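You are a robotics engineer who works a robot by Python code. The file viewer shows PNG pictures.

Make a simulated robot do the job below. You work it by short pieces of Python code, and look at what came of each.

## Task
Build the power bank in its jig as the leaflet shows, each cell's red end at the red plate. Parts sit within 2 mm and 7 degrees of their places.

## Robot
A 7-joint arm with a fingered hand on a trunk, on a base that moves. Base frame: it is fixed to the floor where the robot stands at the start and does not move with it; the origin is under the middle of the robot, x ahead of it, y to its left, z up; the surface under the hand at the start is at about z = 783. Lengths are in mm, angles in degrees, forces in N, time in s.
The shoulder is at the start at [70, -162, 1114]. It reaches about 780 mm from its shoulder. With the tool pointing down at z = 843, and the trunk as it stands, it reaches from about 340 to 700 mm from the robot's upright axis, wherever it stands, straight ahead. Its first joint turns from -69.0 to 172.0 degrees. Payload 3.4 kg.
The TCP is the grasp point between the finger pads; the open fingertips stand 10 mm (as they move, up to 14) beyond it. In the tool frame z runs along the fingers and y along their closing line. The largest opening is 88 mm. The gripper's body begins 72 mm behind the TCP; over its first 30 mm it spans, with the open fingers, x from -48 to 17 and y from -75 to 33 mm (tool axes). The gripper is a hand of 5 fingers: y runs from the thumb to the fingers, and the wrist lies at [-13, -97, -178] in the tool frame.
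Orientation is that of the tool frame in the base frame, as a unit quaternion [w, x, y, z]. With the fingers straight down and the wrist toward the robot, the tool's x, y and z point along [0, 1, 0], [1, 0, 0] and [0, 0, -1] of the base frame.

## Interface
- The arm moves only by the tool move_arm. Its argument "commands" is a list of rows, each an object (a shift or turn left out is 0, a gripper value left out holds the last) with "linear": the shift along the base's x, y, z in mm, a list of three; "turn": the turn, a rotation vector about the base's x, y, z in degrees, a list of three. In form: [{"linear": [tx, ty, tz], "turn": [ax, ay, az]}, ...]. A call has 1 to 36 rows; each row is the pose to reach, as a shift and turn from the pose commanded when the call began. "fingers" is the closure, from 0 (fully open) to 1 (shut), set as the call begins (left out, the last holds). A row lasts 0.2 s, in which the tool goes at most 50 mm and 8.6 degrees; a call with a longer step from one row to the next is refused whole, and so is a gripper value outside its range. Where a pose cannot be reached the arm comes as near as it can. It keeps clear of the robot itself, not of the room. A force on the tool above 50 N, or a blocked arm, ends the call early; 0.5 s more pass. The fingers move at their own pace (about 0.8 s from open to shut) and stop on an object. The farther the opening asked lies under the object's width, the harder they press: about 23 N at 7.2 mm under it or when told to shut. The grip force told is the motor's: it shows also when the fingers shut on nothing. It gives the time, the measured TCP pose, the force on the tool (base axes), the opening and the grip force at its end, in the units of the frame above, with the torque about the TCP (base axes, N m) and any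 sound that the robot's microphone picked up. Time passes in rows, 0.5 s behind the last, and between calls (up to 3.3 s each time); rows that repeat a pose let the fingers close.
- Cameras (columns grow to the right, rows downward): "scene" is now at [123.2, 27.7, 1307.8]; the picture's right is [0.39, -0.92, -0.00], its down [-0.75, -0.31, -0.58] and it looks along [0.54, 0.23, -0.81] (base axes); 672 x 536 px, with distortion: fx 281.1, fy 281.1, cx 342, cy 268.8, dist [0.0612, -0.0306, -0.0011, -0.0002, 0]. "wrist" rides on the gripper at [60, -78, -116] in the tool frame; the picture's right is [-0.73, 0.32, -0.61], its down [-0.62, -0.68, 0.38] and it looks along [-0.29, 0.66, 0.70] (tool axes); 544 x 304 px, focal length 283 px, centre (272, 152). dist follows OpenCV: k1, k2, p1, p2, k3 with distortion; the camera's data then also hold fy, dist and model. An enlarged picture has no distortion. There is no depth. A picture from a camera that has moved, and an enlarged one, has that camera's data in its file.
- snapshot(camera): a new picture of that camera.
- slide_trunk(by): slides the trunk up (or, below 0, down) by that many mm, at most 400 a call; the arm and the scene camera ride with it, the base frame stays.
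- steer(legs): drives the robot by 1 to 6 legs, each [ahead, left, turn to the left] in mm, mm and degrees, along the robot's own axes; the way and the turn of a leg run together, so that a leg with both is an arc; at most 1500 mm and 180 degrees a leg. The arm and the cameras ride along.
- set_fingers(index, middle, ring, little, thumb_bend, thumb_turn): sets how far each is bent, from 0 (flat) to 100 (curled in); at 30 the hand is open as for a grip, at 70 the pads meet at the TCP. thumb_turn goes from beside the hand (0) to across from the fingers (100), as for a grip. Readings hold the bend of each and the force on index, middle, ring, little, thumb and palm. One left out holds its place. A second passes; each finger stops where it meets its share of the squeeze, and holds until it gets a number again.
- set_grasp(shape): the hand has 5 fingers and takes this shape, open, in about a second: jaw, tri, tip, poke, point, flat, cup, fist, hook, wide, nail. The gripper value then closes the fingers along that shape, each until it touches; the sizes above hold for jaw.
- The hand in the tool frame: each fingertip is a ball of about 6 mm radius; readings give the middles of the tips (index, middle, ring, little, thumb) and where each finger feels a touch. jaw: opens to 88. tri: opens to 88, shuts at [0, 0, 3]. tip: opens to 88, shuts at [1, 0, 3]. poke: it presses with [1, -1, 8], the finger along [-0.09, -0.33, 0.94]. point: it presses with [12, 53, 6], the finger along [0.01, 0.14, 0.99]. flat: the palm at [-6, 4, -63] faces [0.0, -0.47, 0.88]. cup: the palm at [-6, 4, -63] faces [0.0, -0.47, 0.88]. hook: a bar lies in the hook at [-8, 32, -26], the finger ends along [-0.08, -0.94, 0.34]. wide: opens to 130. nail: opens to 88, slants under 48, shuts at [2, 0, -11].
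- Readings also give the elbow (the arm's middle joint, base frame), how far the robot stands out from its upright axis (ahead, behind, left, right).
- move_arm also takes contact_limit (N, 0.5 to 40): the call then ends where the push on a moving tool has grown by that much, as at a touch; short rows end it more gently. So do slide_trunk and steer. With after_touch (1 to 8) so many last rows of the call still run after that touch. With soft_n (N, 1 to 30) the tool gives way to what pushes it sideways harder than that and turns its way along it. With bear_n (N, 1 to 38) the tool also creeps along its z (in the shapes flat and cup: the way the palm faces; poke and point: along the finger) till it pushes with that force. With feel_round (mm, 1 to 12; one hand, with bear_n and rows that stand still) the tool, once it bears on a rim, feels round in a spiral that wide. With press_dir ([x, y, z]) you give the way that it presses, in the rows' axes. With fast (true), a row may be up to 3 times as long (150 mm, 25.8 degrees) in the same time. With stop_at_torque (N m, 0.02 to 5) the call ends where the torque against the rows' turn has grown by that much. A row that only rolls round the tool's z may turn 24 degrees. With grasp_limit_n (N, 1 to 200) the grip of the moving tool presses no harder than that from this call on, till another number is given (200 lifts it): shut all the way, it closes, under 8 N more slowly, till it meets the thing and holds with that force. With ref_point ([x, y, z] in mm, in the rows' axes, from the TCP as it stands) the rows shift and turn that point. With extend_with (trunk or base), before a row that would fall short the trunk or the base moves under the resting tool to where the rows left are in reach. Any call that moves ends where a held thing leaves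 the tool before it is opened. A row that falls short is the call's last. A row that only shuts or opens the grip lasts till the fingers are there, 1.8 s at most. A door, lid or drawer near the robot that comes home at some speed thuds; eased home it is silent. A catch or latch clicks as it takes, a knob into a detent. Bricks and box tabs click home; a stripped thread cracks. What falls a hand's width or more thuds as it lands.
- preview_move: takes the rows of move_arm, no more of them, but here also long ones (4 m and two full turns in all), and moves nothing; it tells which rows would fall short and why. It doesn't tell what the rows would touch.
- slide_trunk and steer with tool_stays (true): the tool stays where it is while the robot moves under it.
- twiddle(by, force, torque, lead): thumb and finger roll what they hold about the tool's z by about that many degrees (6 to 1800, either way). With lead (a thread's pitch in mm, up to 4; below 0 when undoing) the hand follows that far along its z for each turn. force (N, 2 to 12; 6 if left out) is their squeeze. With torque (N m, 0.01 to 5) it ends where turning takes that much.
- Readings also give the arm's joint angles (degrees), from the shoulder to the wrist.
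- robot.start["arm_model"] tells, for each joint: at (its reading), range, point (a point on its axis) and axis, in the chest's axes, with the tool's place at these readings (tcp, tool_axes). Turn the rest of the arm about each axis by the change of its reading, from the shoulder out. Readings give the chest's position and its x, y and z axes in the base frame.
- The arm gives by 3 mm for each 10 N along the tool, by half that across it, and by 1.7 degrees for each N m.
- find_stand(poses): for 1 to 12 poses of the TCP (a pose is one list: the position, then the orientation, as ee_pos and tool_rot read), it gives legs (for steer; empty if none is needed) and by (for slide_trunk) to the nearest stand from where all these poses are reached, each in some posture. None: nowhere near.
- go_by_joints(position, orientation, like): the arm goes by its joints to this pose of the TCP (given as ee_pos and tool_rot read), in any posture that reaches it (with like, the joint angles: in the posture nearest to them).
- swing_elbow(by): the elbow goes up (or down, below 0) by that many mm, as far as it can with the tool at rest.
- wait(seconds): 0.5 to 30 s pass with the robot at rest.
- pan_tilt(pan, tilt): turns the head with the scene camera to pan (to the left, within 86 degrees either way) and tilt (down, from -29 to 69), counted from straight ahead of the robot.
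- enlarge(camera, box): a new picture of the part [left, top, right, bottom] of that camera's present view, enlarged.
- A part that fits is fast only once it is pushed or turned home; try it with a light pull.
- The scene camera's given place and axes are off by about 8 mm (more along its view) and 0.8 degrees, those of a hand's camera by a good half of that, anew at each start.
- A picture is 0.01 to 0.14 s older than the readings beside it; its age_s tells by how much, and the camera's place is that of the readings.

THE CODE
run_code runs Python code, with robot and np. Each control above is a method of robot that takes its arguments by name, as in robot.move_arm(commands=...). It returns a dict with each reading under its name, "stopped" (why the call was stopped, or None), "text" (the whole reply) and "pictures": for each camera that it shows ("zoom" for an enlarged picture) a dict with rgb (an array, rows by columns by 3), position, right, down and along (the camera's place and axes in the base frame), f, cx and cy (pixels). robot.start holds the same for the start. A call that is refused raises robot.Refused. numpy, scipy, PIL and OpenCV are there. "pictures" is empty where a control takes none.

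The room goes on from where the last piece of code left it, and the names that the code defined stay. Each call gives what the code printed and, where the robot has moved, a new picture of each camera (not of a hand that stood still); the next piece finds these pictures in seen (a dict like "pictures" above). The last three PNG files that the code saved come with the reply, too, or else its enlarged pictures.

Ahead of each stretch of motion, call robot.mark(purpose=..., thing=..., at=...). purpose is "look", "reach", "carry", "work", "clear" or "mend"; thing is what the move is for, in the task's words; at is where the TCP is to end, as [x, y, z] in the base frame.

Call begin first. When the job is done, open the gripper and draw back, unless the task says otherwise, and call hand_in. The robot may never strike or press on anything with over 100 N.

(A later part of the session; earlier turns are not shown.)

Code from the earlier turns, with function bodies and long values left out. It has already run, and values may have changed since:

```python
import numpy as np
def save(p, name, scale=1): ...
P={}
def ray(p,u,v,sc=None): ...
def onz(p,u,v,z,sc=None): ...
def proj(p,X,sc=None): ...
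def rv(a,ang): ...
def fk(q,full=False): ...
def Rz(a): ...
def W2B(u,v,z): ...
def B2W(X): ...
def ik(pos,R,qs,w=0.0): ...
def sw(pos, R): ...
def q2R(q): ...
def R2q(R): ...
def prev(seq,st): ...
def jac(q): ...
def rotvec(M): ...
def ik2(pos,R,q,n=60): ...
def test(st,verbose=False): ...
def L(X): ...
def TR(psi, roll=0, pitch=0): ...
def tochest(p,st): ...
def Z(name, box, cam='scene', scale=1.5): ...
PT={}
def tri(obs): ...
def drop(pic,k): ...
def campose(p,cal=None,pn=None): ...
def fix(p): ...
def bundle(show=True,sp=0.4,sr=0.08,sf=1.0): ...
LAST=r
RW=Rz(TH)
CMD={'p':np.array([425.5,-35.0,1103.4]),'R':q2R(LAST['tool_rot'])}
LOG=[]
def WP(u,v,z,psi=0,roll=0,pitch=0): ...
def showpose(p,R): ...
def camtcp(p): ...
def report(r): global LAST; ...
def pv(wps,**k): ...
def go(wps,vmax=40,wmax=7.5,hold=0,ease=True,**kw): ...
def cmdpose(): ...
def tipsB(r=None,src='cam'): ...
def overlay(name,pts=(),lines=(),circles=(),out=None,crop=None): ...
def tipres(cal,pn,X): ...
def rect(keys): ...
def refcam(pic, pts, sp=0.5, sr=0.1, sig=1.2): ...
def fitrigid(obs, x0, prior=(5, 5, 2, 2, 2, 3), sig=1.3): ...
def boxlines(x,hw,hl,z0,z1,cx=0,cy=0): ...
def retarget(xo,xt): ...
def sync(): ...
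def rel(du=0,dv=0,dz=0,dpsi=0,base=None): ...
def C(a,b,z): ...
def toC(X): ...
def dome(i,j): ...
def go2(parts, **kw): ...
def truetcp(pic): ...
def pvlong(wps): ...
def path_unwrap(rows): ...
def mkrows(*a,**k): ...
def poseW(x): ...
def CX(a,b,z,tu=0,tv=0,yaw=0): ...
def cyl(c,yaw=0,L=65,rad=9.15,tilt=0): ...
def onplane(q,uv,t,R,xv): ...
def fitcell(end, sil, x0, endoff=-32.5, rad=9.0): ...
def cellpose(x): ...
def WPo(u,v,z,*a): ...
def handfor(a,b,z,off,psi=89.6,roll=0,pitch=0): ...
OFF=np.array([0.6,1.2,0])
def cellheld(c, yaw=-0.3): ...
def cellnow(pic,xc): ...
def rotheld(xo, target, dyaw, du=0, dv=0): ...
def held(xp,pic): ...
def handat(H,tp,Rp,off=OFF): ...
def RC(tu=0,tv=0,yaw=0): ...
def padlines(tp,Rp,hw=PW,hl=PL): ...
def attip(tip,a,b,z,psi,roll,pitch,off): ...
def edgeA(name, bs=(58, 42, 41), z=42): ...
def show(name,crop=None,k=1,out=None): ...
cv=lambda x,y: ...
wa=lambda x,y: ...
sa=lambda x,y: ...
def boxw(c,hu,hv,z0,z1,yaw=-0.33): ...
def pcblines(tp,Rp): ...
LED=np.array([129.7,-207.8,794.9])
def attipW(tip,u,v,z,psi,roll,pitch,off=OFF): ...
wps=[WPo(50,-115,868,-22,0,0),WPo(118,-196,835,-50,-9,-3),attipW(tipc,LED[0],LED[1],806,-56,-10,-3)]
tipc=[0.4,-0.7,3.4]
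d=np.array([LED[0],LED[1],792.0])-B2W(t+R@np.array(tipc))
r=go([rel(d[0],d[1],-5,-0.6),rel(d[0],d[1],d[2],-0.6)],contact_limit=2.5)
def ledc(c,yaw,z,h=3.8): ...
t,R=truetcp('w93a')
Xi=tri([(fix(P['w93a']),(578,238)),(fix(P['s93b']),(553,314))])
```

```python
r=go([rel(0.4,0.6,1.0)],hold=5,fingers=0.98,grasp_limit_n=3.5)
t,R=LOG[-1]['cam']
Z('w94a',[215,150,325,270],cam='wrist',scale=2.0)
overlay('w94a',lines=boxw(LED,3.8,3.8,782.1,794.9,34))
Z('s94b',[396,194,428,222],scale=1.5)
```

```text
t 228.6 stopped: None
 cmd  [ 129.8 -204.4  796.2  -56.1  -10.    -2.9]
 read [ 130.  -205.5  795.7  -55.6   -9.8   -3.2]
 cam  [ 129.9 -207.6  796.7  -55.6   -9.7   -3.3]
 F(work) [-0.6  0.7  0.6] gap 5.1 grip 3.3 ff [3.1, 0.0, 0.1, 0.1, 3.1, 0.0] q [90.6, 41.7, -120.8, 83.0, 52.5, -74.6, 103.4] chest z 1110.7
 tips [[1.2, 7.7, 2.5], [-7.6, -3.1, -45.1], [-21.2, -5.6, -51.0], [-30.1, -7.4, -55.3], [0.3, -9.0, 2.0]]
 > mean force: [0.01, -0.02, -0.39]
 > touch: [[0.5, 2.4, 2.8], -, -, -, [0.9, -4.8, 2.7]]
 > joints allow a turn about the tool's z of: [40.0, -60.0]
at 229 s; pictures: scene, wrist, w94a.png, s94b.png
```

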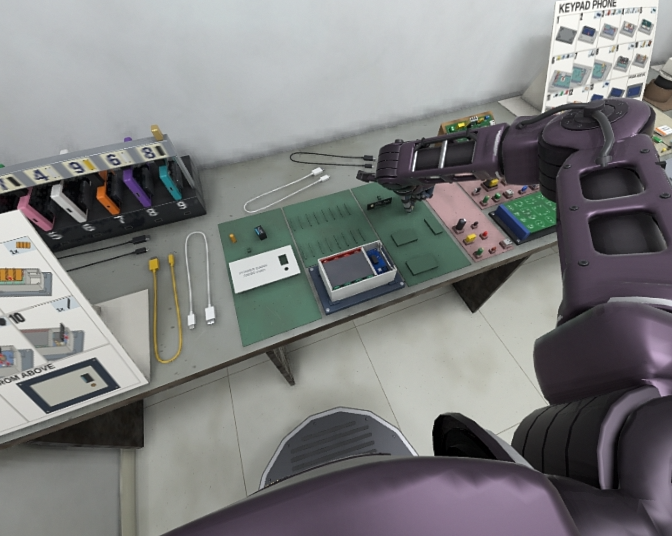

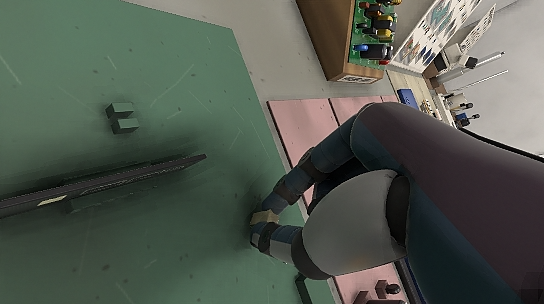

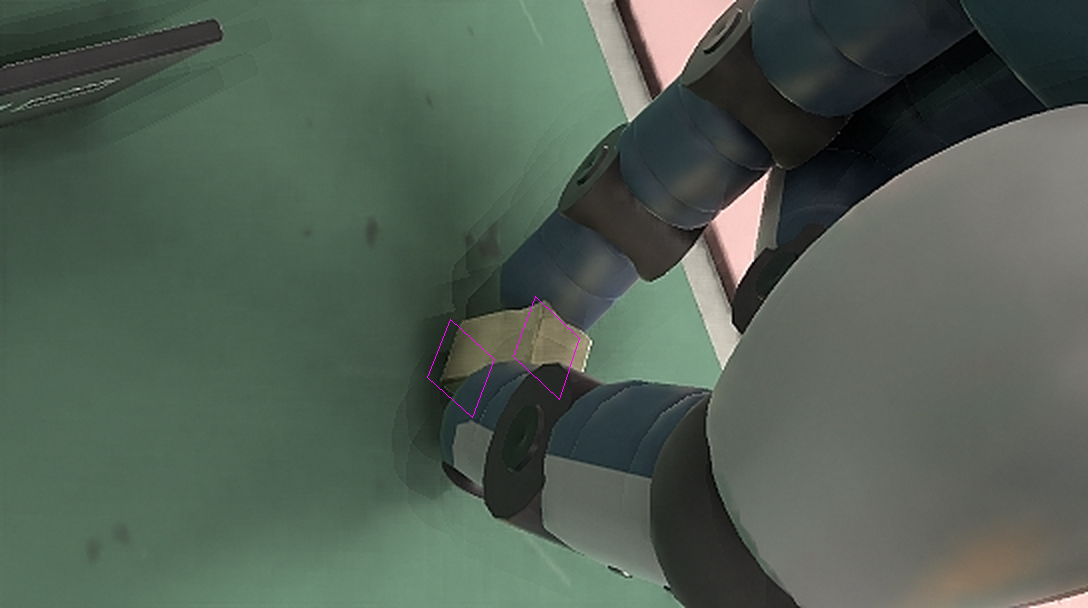

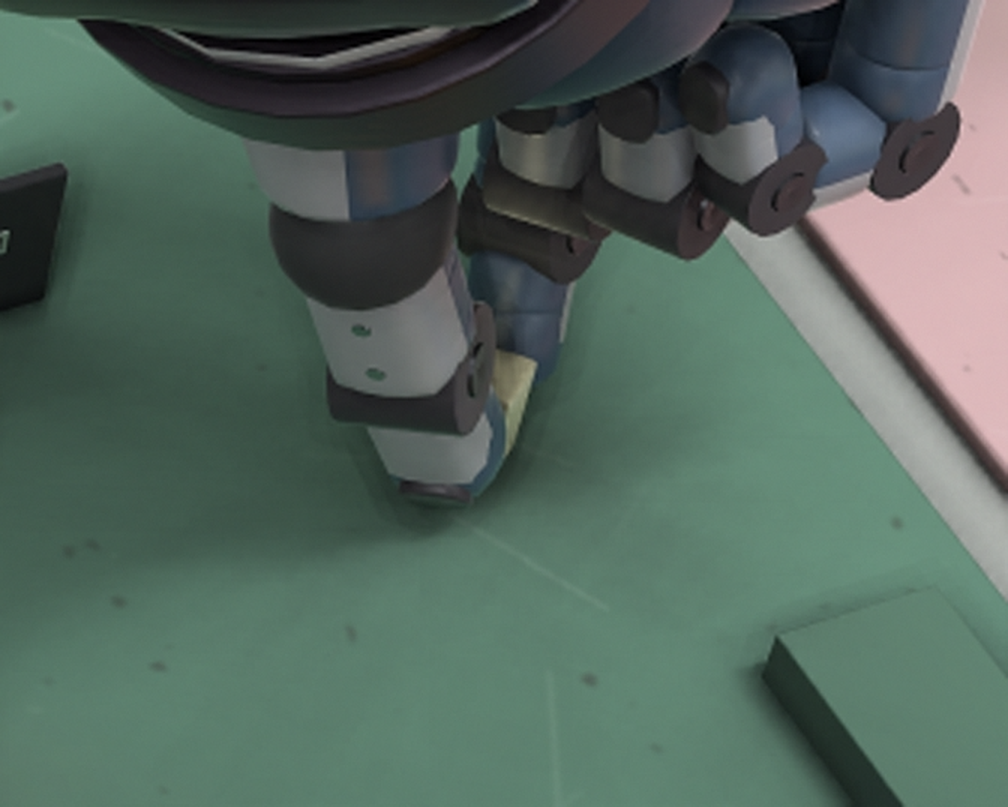

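```python
for i,X in enumerate(ledc(LED,34,782.1)): PT['Lb%d'%i]=X
refcam('w94a',{'L1':(542,301),'L2':(591,340),'Lb1':(461,320),'Lb0':(441,381)},sp=0.8,sig=1.5)
xl=np.r_[LED[:2],782.1,0,0,34]
H=held(xl,'w94a'); print(H, showpose(*truetcp('w94a')))
SO=np.array([-20.6,-53.65])
hv=handat(H,C(SO[0],SO[1],37),RC(),[0.3,2.0,0]); print(showpose(*hv))
robot.mark(purpose='carry',thing='LED block',at=[float(x) for x in hv[0]-np.array([0,0,9])])
wps=[rel(0,0,22),WPo(95,-165,858,-66,-10,-3),(hv[0]+RW@np.array([10,-10,24]),hv[1]),hv]
pv(wps,vmax=35)
r=go(wps,vmax=35)
t,R=LOG[-1]['cam']
def boxp(tp,Rp,hu,hv,z0,z1): return [[tp+Rp@np.array([s[0]*hu,s[1]*hv,z]) for s in [(1,1),(1,-1),(-1,-1),(-1,1),(1,1)]] for z in (z0,z1)]
L_=boxp(t+R@H[0],R@H[1],3.8,3.8,0,12.8)+boxp(C(*SO,30.4),RC(),4.15,5.15,0,0)[:0]+boxp(C(*SO,30.4),RC(),5.15,5.15,0,0)[:1]+boxp(C(6,-42.15,34.9),RC(),9.35,4.35,0,0)[:1]
Z('w95a',[190,130,340,290],cam='wrist',scale=2.4)
overlay('w95a',pts=[PT[k] for k in ['iwRf','iwRn','CFRo','wFRn','CNRo','wNRf']],lines=L_)
Z('s95a',[356,238,398,278],scale=1.8)
overlay('s95a',pts=[PT[k] for k in ['iwRf','iwRn','CNRo','wNRf']],lines=L_)
```

```text
refcam ('wrist', 134) [ 0.85  0.66 -0.33  0.04 -0.05 -0.01] before [ -6.7  -4.5 -11.6  -1.2 -10.6  -0.8 -13.9  -3.6] after [ 3.9 -1.9 -1.2  1.3 -0.1  1.7 -3.  -1.2]
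(array([ 1. , -0.4, 14.2]), array([[ 1. , -0. , -0.2],
       [ 0. , -1. ,  0.1],
       [-0.2, -0.1, -1. ]])) [ 130.6 -206.7  796.2  -55.6   -9.7   -3.3]
[-20.1 -56.7 842.  -90.1  -9.7  -3.3]
10 rows: every row is in reach
t 231.1 stopped: None
 cmd  [-20.1 -56.7 842.  -90.1  -9.7  -3.3]
 read [-20.8 -56.1 841.6 -89.9  -9.7  -3.2]
 cam  [-20.9 -58.2 840.8 -89.9  -9.6  -3.4]
 F(work) [-0.3  0.2 -0.2] gap 5.3 grip 3.7 ff [2.8, 0.1, 0.0, 0.0, 2.9, 0.1] q [115.6, 16.5, -146.1, 114.7, 96.2, -79.0, 163.1] chest z 1110.4
 tips [[1.2, 7.7, 2.5], [-7.3, -2.3, -46.4], [-21.5, -4.6, -51.9], [-29.5, -6.0, -56.7], [0.3, -9.0, 2.0]]
 > touch: [[1.3, 3.2, 3.3], -, -, -, [-0.5, -5.0, 2.9]]
 > joints allow a turn about the tool's z of: [10.0, -120.0]
at 231 s; pictures: scene, wrist, w95a.png, s95a.png
```

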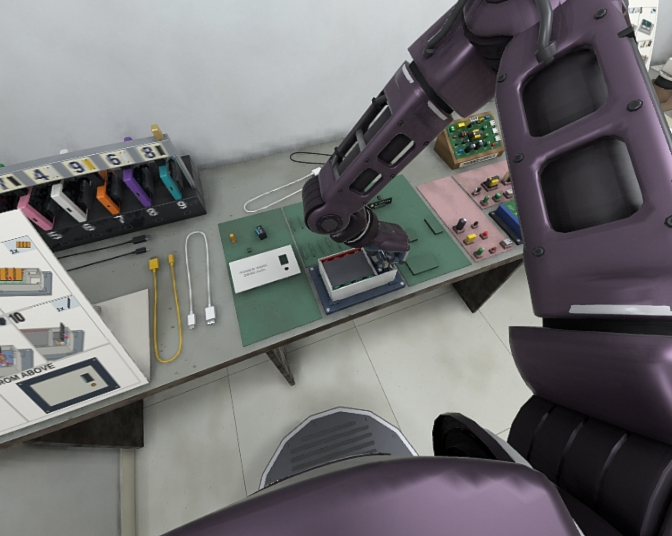

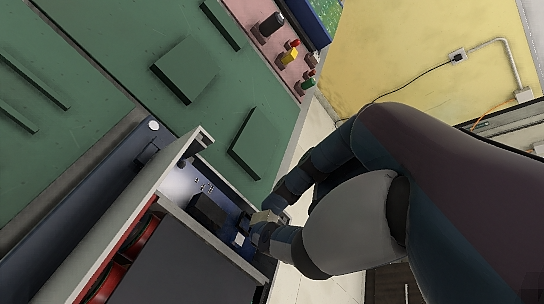

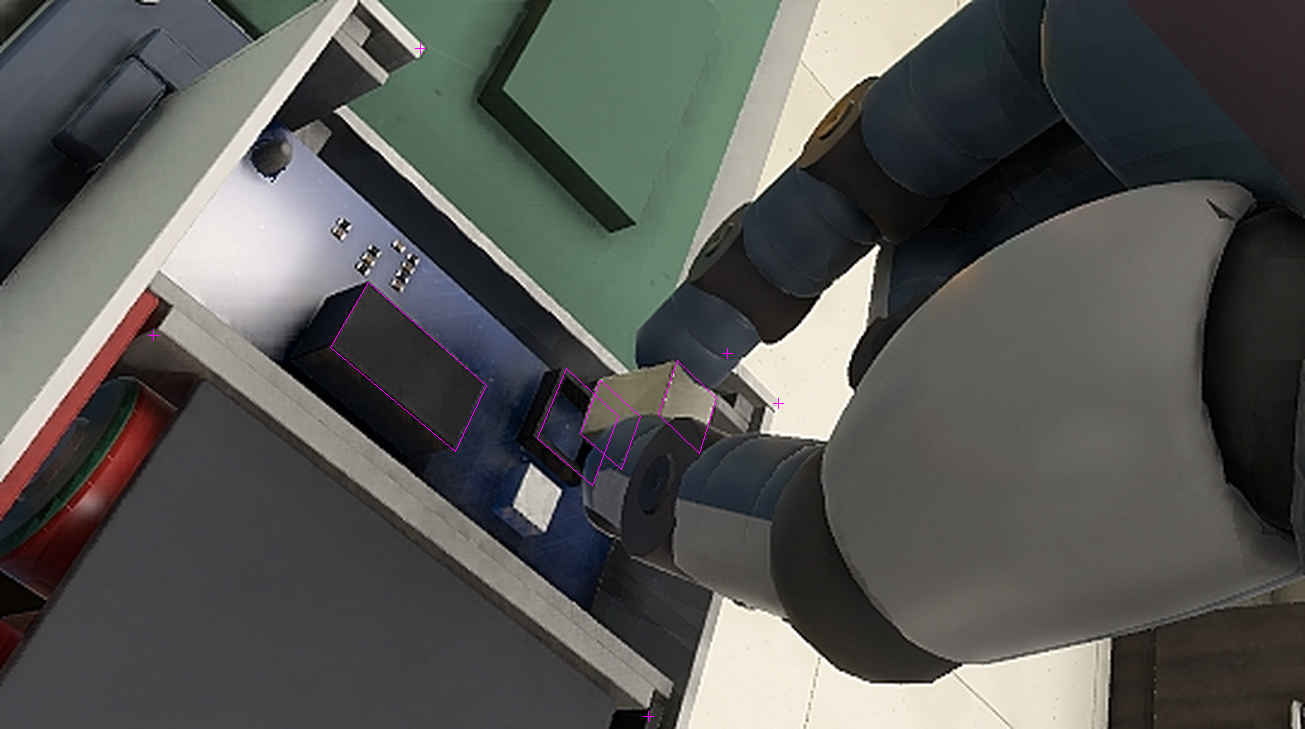

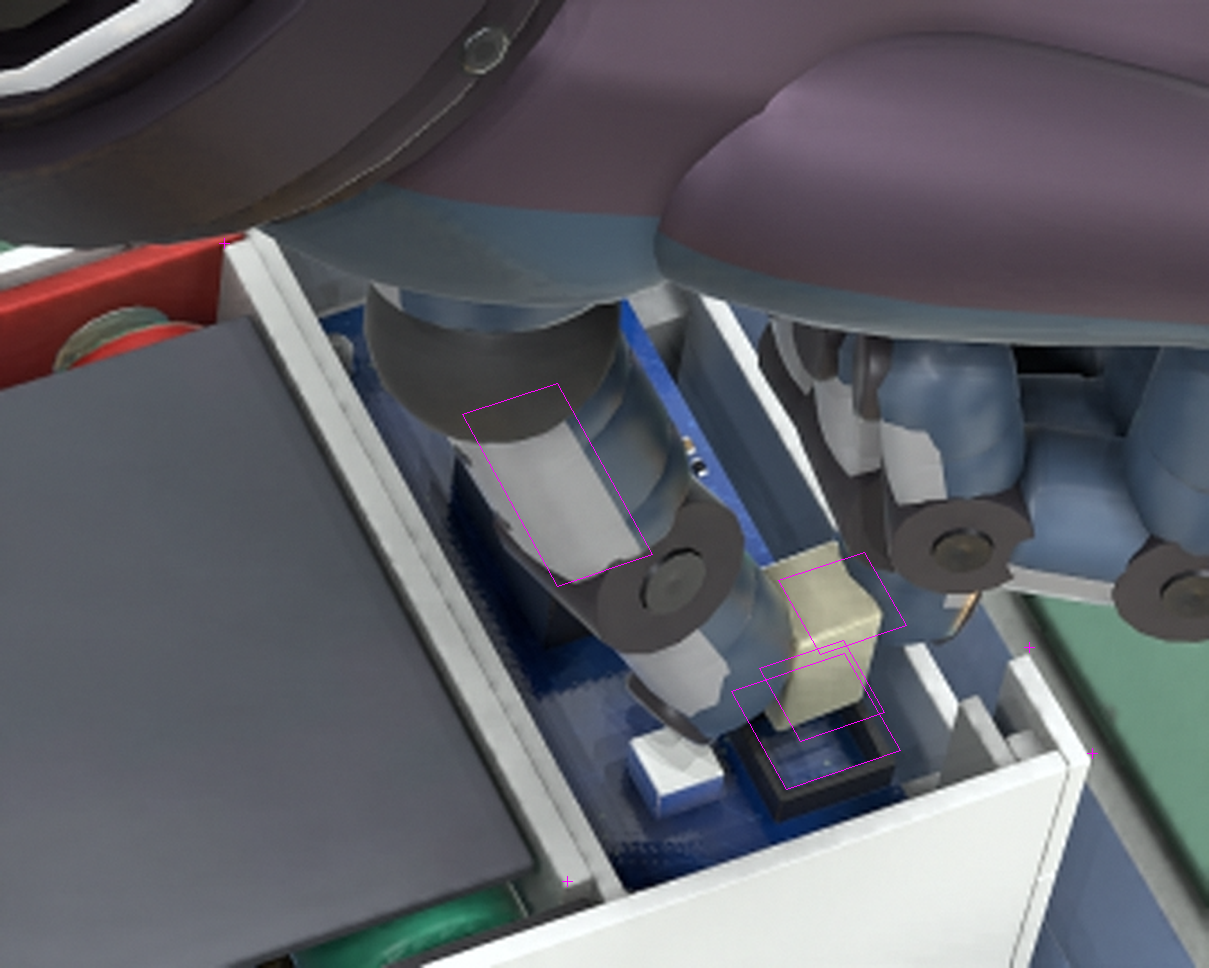

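```python
Z('s95b',[375,258,392,273],scale=1.6)
Z('w95b',[225,195,290,250],cam='wrist',scale=2.4)
show('s92a',crop=[600,640,920,860],k=3.5)
```

```text
s92a (1120, 770) scene [-273.5  133.6 1289.6]
at 231 s; pictures: s95b.png, w95b.png, v_s92a.png
```

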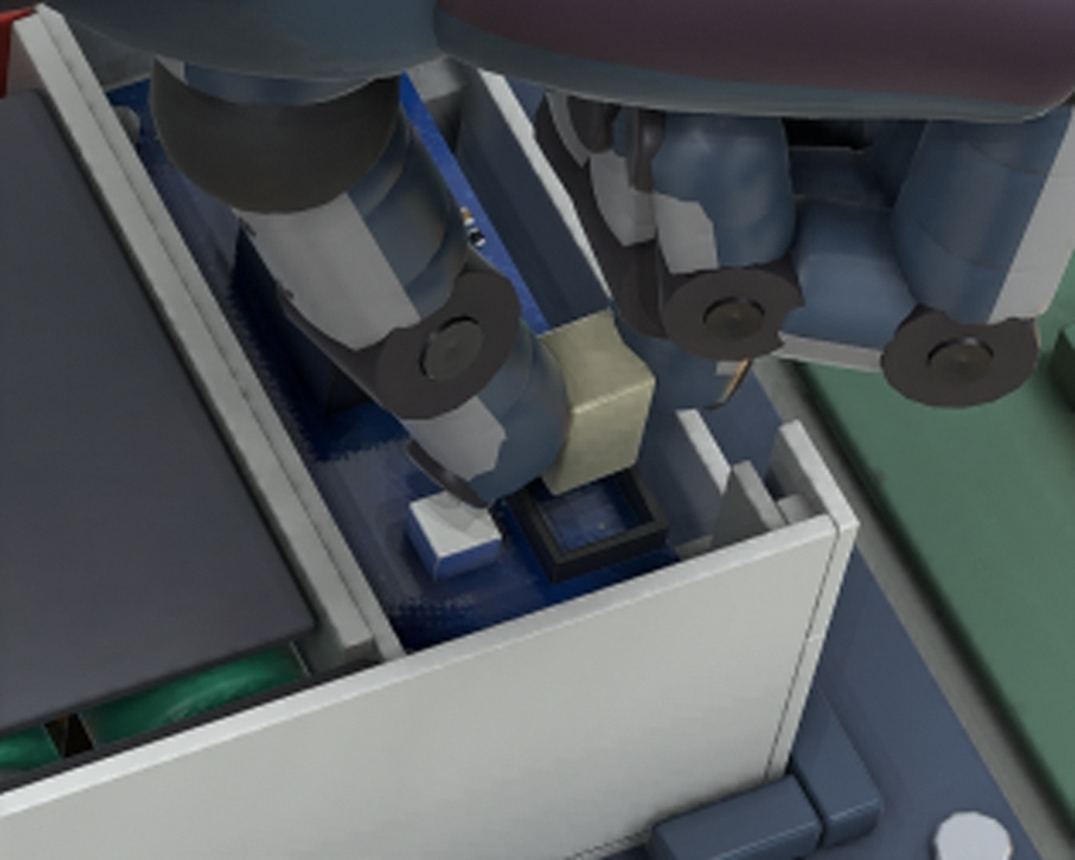

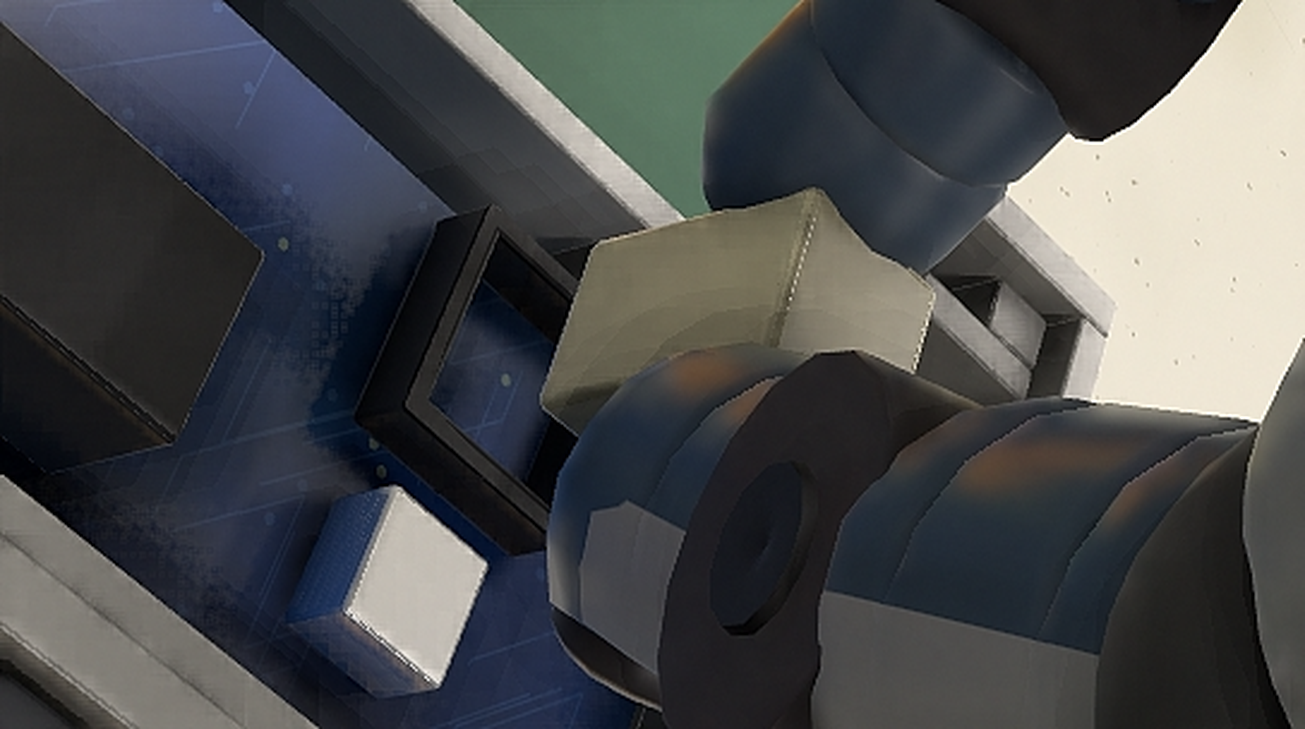

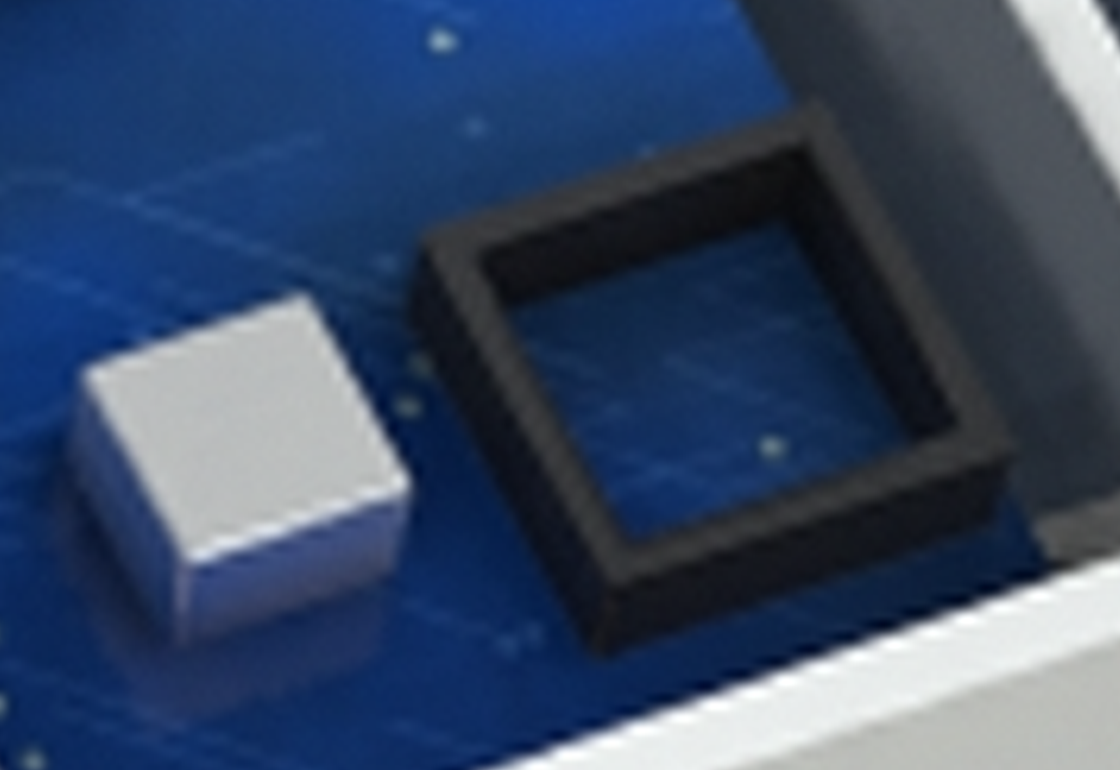

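```python
for k_,v_ in {'swFL':(-16.2,-39.3,30.9),'swFR':(-16.2,-45,30.9),'swNR':(-21.9,-45,30.9),'swNL':(-21.9,-39.3,30.9),'soFL':(-15.4,-48.45,30.4),'soFR':(-15.4,-58.75,30.4),'soNR':(-25.8,-58.75,30.4),'soNL':(-25.8,-48.45,30.4),
 'siFL':(-16.45,-49.45,30.4),'siFR':(-16.45,-57.75,30.4),'siNR':(-24.75,-57.75,30.4),'siNL':(-24.75,-49.45,30.4),'chNR':(-3.35,-46.5,34.9),'chNL':(-3.35,-37.8,34.9),'chFR':(15.35,-46.5,34.9),'chFL':(15.35,-37.8,34.9)}.items(): PT['_'+k_]=C(*v_)
refcam('w95b',{'_swFR':(393,486),'_swNR':(489,566),'_swNL':(438,687),'_swFL':(342,613),'_soFR':(493,203),'_soFL':(404,405),'_siFR':(501,232),'_siFL':(430,399),'_chNR':(264,254),'_chNL':(174,441)},sp=0.8,sig=2.5)
refcam('s95b',{'_swFL':(410,503),'_swNL':(439,558),'_swNR':(500,539),'_soNL':(558,562),'_soNR':(669,524),'_siNL':(566,549),'_siNR':(653,520)},sig=1.5)
h=3.75
xl=fitrigid([('w95b',(h,-h,12.8),(813,187)),('w95b',(-h,-h,12.8),(936,290)),('w95b',(h,-h,0),(595,243)),('w95b',(h,h,0),(540,402)),
 ('s95b',(h,h,12.8),(541,334)),('s95b',(h,-h,12.8),(611,309)),('s95b',(-h,-h,12.8),(655,379)),('s95b',(-h,h,0),(553,494)),('s95b',(-h,-h,0),(634,465))],CX(*SO,37),prior=(3,3,3,5,5,5),sig=2)
print(toC(poseW(xl)[0]),showpose(*truetcp('w95b')))
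```

```text
refcam ('wrist', 135) [-0.16  0.11  0.11  0.04  0.07  0.  ] before [11.2  6.4  7.   4.2  9.6  7.4 10.7  3.4  5.2  6.4  9.2  6.3  5.2 10.7  8.5  6.4  3.4  3.8  4.   7.6] after [ 3.8  0.2 -0.5 -1.9  1.9  1.1  3.1 -3.  -1.7  0.7  1.9  0.1 -1.8  4.9  1.3  0.3 -3.9 -2.6 -3.7  0.8]
refcam ('scene', 135) [ 0.13 -0.18  0.07 -0.05 -0.06 -0.02] before [  3.5 -11.2   3.7 -13.    4.3 -14.8   3.1 -10.6   2.8 -10.1   0.4 -11.1   2.5 -12.3] after [ 0.6  0.6  0.8 -1.1  1.4 -2.9  0.3  1.3 -0.1  1.7 -2.5  0.7 -0.4 -0.5]
fit [-21.   -57.1  828.75   0.18   0.65   1.29] +- [0.08 0.07 0.07 0.4  0.5  0.58] res [  5.6  -5.4   1.   -2.   -1.2   2.3  -2.6  -1.  -10.7   5.3   0.6   1.    0.    0.1   0.9   2.4   0.    2. ]
[-19.9 -51.6  37.8] [-21.2 -58.1 841.  -89.9  -9.7  -3.4]
at 231 s; pictures: none, as the robot has not moved
```

```python
w=retarget(xl,CX(*SO,32.0))
r=go([(w[0]+np.array([0,0,3]),w[1]),w],vmax=3,contact_limit=2)
if r['stopped']: sync()
Z('s96b',[375,258,392,273],scale=1.6)
Z('w96b',[225,195,290,250],cam='wrist',scale=2.4)
L_=boxp(C(*SO,32),RC(),h,h,0,12.8)
lm=[PT['_'+k] for k in ['swFR','swNR','swNL','swFL','soFR','soFL','soNL','soNR','chNR','chNL']]
overlay('s96b',pts=lm,lines=L_); overlay('w96b',pts=lm,lines=L_)
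```

```text
t 232.2 stopped: None
 cmd  [-21.  -58.7 836.2 -91.8  -9.   -3.5]
 read [-20.8 -57.8 837.9 -91.5  -9.1  -3.5]
 cam  [-21.3 -59.  836.  -91.6  -9.1  -3.7]
 F(work) [-0.   0.2 -0.2] gap 5.3 grip 3.7 ff [2.9, 0.1, 0.0, 0.0, 2.9, 0.1] q [114.7, 16.5, -146.4, 114.1, 96.1, -78.9, 164.7] chest z 1110.4
 tips [[1.2, 7.7, 2.5], [-7.3, -2.3, -46.4], [-21.5, -4.6, -51.9], [-29.5, -6.0, -56.7], [0.3, -9.0, 2.0]]
 > touch: [[1.3, 3.9, 3.2], -, -, -, [0.2, -5.3, 2.7]]
 > joints allow a turn about the tool's z of: [10.0, -120.0]
at 232 s; pictures: scene, wrist, s96b.png, w96b.png
```

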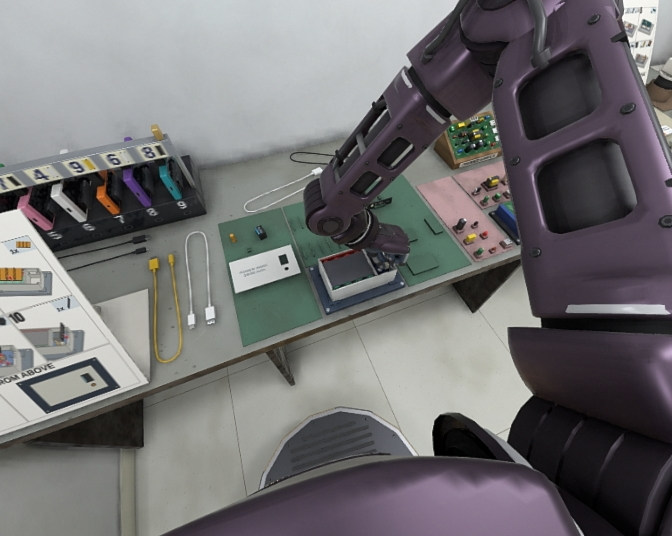

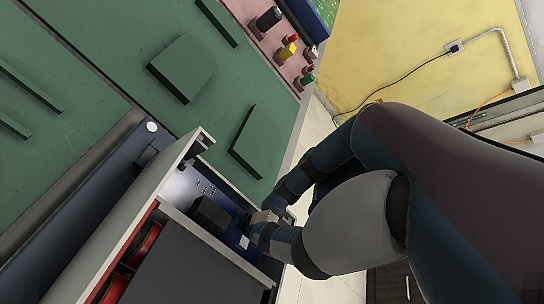

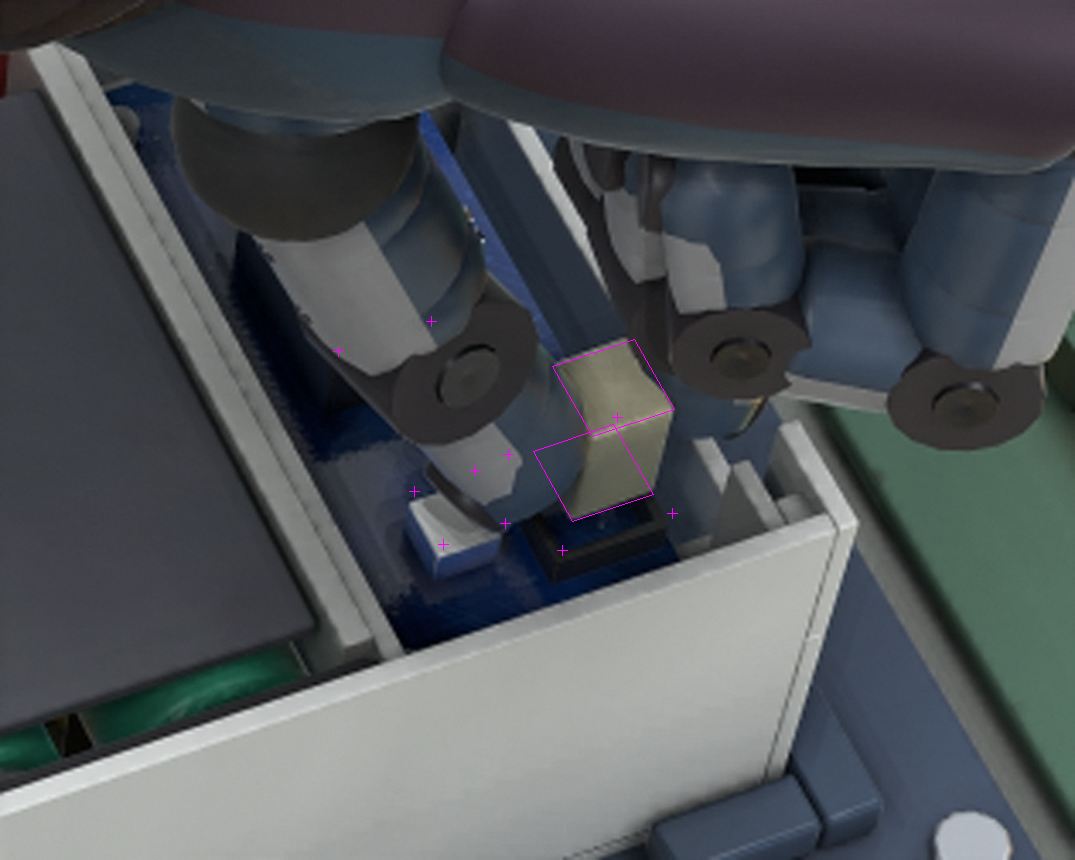

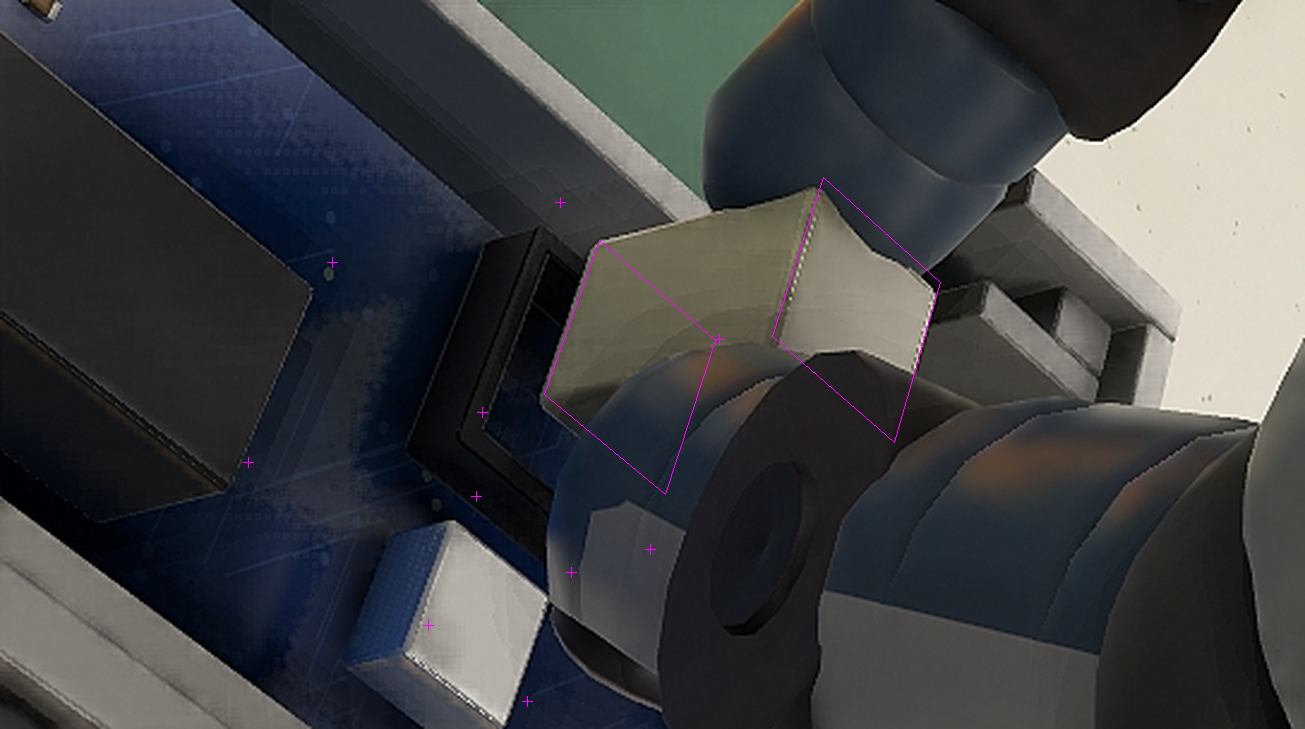

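```python
refcam('w96b',{'_swFR':(452,520),'_swNR':(549,600),'_swNL':(503,727),'_swFL':(404,654),'_soFR':(540,227),'_soFL':(458,438),'_siFR':(549,253),'_siFL':(483,432),'_chNR':(313,290),'_chNL':(228,489)},sp=0.8,sig=2.5)
refcam('s96b',{'_swFL':(410,503),'_swNL':(439,558),'_swNR':(500,539),'_soNL':(558,562),'_soNR':(669,524),'_siNL':(566,549),'_siNR':(653,520)},sig=1.5)
xl=fitrigid([('w96b',(h,-h,12.8),(813,187)),('w96b',(-h,-h,12.8),(936,290)),('w96b',(h,-h,0),(595,243)),('w96b',(h,h,0),(540,402)),
 ('s96b',(h,h,12.8),(557,361)),('s96b',(h,-h,12.8),(628,337)),('s96b',(-h,-h,12.8),(673,409)),('s96b',(-h,h,0),(572,520)),('s96b',(-h,-h,0),(651,494))],CX(*SO,32),prior=(3,3,3,5,5,5),sig=2)
print(toC(poseW(xl)[0]),showpose(*truetcp('w96b')))
```

```text
refcam ('wrist', 136) [-0.12 -0.88  0.67 -0.02  0.09  0.02] before [ 24.3 -23.5  22.3 -27.6  24.  -25.3  24.7 -28.2  20.6 -24.6  24.2 -25.3  20.8 -16.8  24.4 -26.4  19.5 -27.1  20.9 -26.2] after [ 1.8  1.6  0.1 -2.6  1.2  0.5  1.6 -2.2 -0.6 -1.2  2.  -0.6 -0.4  6.7  2.4 -1.9 -3.8 -1.3 -3.5  0.9]
refcam ('scene', 136) [ 0.13 -0.2   0.08 -0.06 -0.06 -0.03] before [  4.5 -11.8   4.7 -13.6   5.3 -15.4   4.2 -11.2   3.8 -10.7   1.4 -11.7   3.6 -12.9] after [ 0.6  0.6  0.8 -1.1  1.4 -2.9  0.3  1.2 -0.1  1.7 -2.5  0.7 -0.4 -0.5]
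fit [-21.32 -59.44 824.12  -0.58   0.39  -0.26] +- [0.08 0.07 0.07 0.4  0.51 0.58] res [ 4.  -3.3 -0.4 -0.7 -0.6  3.1 -2.4 -0.5 -7.3  4.5  3.6  0.5 -0.4 -1.7  0.1  0.9  1.9 -1.1]
[-20.2 -54.   33.2] [-21.3 -60.  836.8 -91.5  -9.2  -3.8]
at 232 s; pictures: none, as the robot has not moved
```

```python
r=go2([([rel(-0.4,0.35,-1.0),rel(-0.4,0.35,-5.6)],dict(vmax=1.2,ease=False))],contact_limit=2)
Z('s97b',[375,258,392,273],scale=1.6)
Z('w97b',[225,195,290,250],cam='wrist',scale=2.4)
```

```text
t 234.0 stopped: stopped in row 5: the force on the tool changed by as much as was asked; the commanded pose now lies on the row's line, as far along as the tool got
 cmd  [-21.4 -58.3 830.6 -91.8  -9.   -3.5]
 read [-21.5 -57.1 833.2 -91.5  -9.1  -3.5]
 cam  [-21.8 -59.2 833.7 -91.4  -9.2  -3.7]
 F(work) [0.4 0.3 1.2] gap 5.3 grip 3.5 ff [3.0, 0.0, 0.0, 0.0, 3.0, 0.0] q [114.1, 16.4, -146.5, 114.0, 95.7, -78.7, 165.1] chest z 1110.4
 tips [[1.2, 7.7, 2.5], [-7.3, -2.3, -46.4], [-21.5, -4.6, -51.9], [-29.5, -6.0, -56.7], [0.3, -9.0, 2.0]]
 > touch: [[1.2, 3.0, 2.6], -, -, -, [-0.3, -5.5, 2.6]]
 > joints allow a turn about the tool's z of: [10.0, -120.0]
 > stopped in row 5: the force on the tool changed by as much as was asked; the commanded pose now lies on the row's line, as far along as the tool got
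sync [-21.4 -58.3 830.6] -> [-21.6 -58.1 831.5]
at 234 s; pictures: scene, wrist, s97b.png, w97b.png
```

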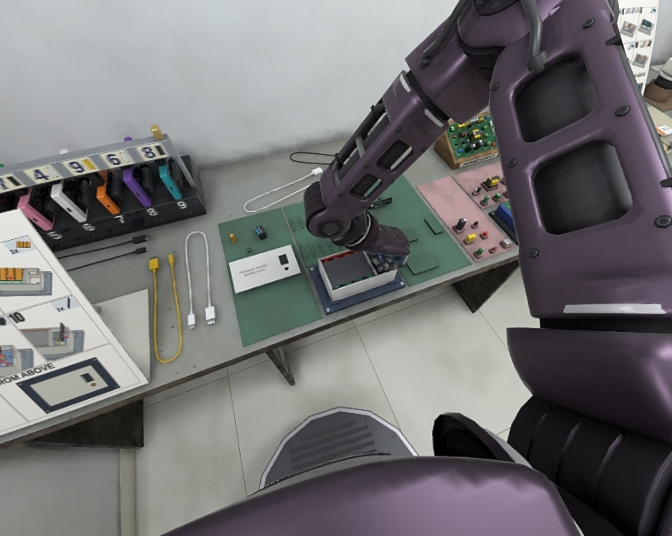

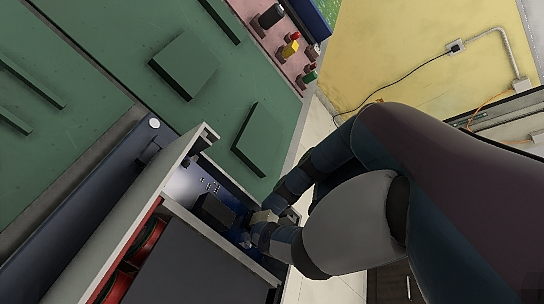

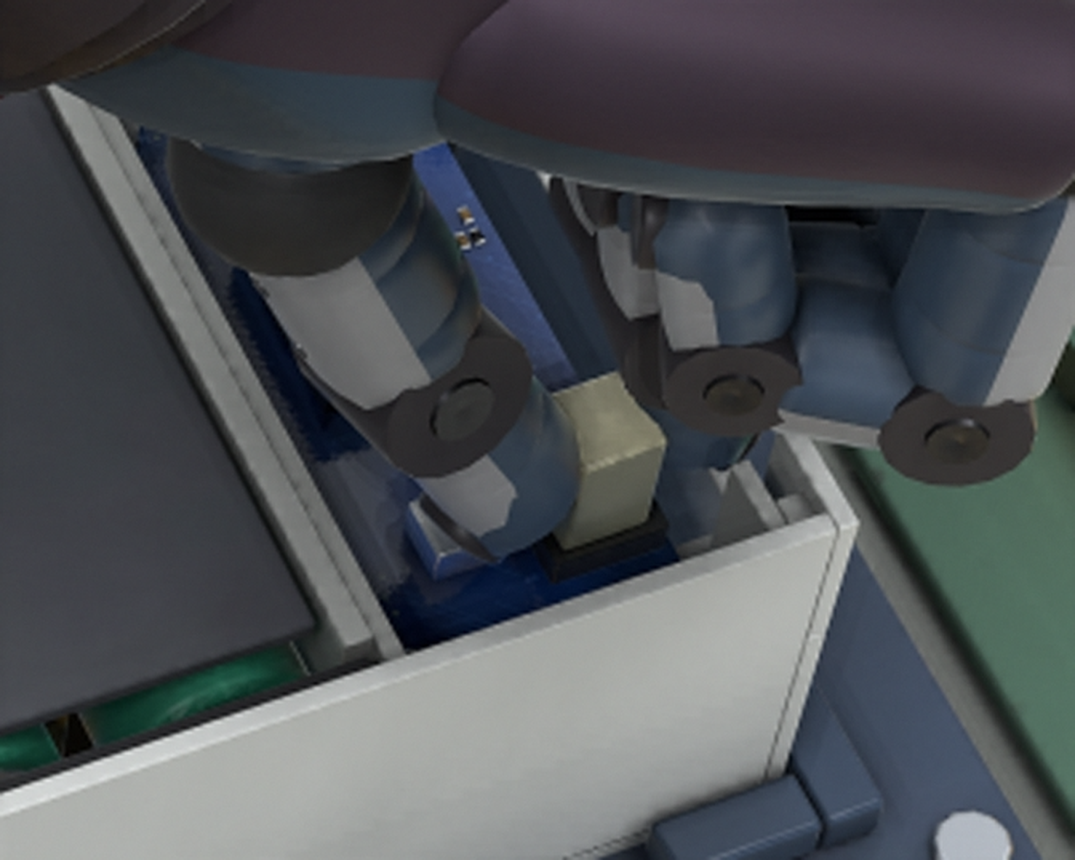

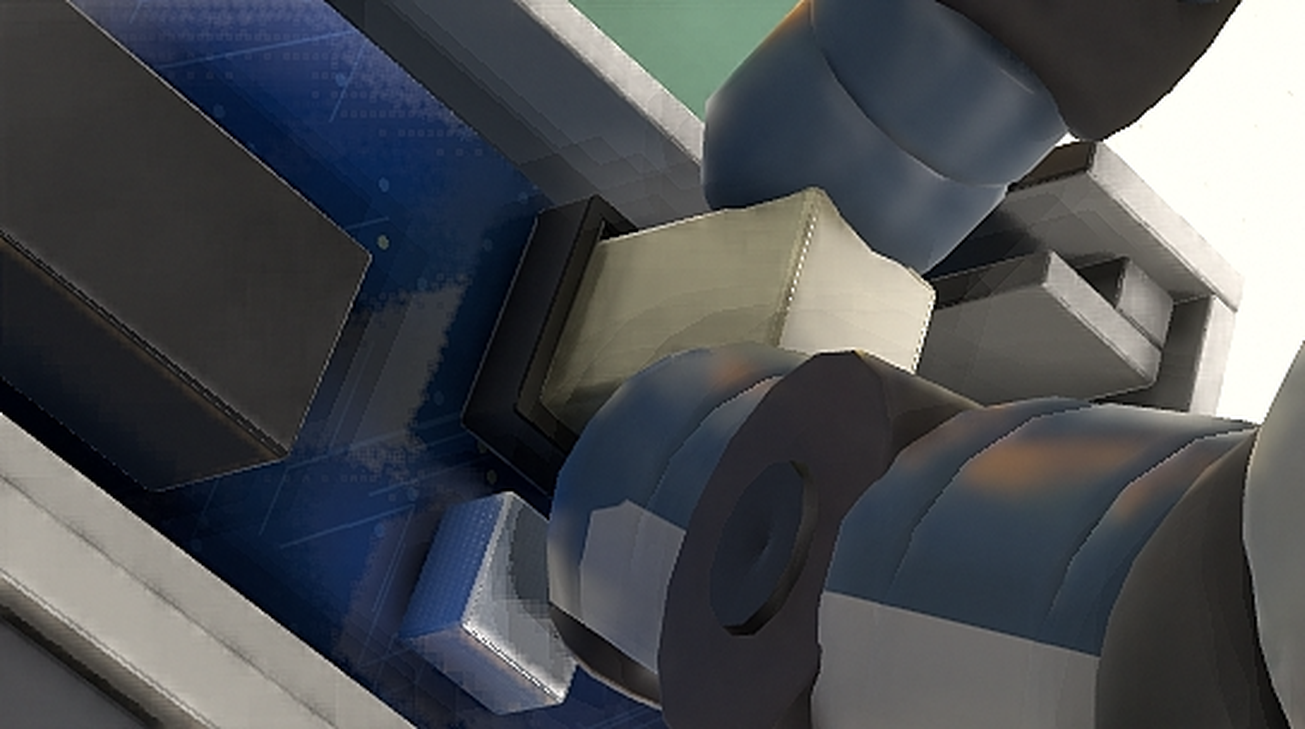

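```python
r=go2([([rel(0.1,-0.7,0.2),rel(0.1,-0.7,-3.0)],dict(vmax=0.8,ease=False))],contact_limit=2.5)
Z('s98b',[375,258,392,273],scale=1.6)
Z('w98b',[225,195,290,250],cam='wrist',scale=2.4)
```

```text
t 235.2 stopped: stopped in row 3: the force on the tool changed by as much as was asked; the commanded pose now lies on the row's line, as far along as the tool got
 cmd  [-21.5 -58.8 828.5 -91.8  -9.   -3.5]
 read [-21.8 -57.3 833.2 -91.5  -9.1  -3.5]
 cam  [-22.1 -59.5 833.7 -91.4  -9.2  -3.7]
 F(work) [0.7 0.5 0.4] gap 5.4 grip 3.4 ff [3.0, 0.0, 0.1, 0.0, 3.0, 0.1] q [114.1, 16.5, -146.5, 114.0, 95.7, -78.7, 165.1] chest z 1110.3
 tips [[1.2, 7.7, 2.5], [-7.3, -2.3, -46.4], [-21.5, -4.6, -51.9], [-29.5, -6.0, -56.7], [0.3, -9.0, 2.0]]
 > touch: [[1.4, 2.5, 3.0], -, -, -, [1.6, -4.9, 3.5]]
 > joints allow a turn about the tool's z of: [10.0, -120.0]
 > stopped in row 3: the force on the tool changed by as much as was asked; the commanded pose now lies on the row's line, as far along as the tool got
sync [-21.5 -58.8 828.5] -> [-21.6 -58.7 832.1]
at 235 s; pictures: scene, wrist, s98b.png, w98b.png
```

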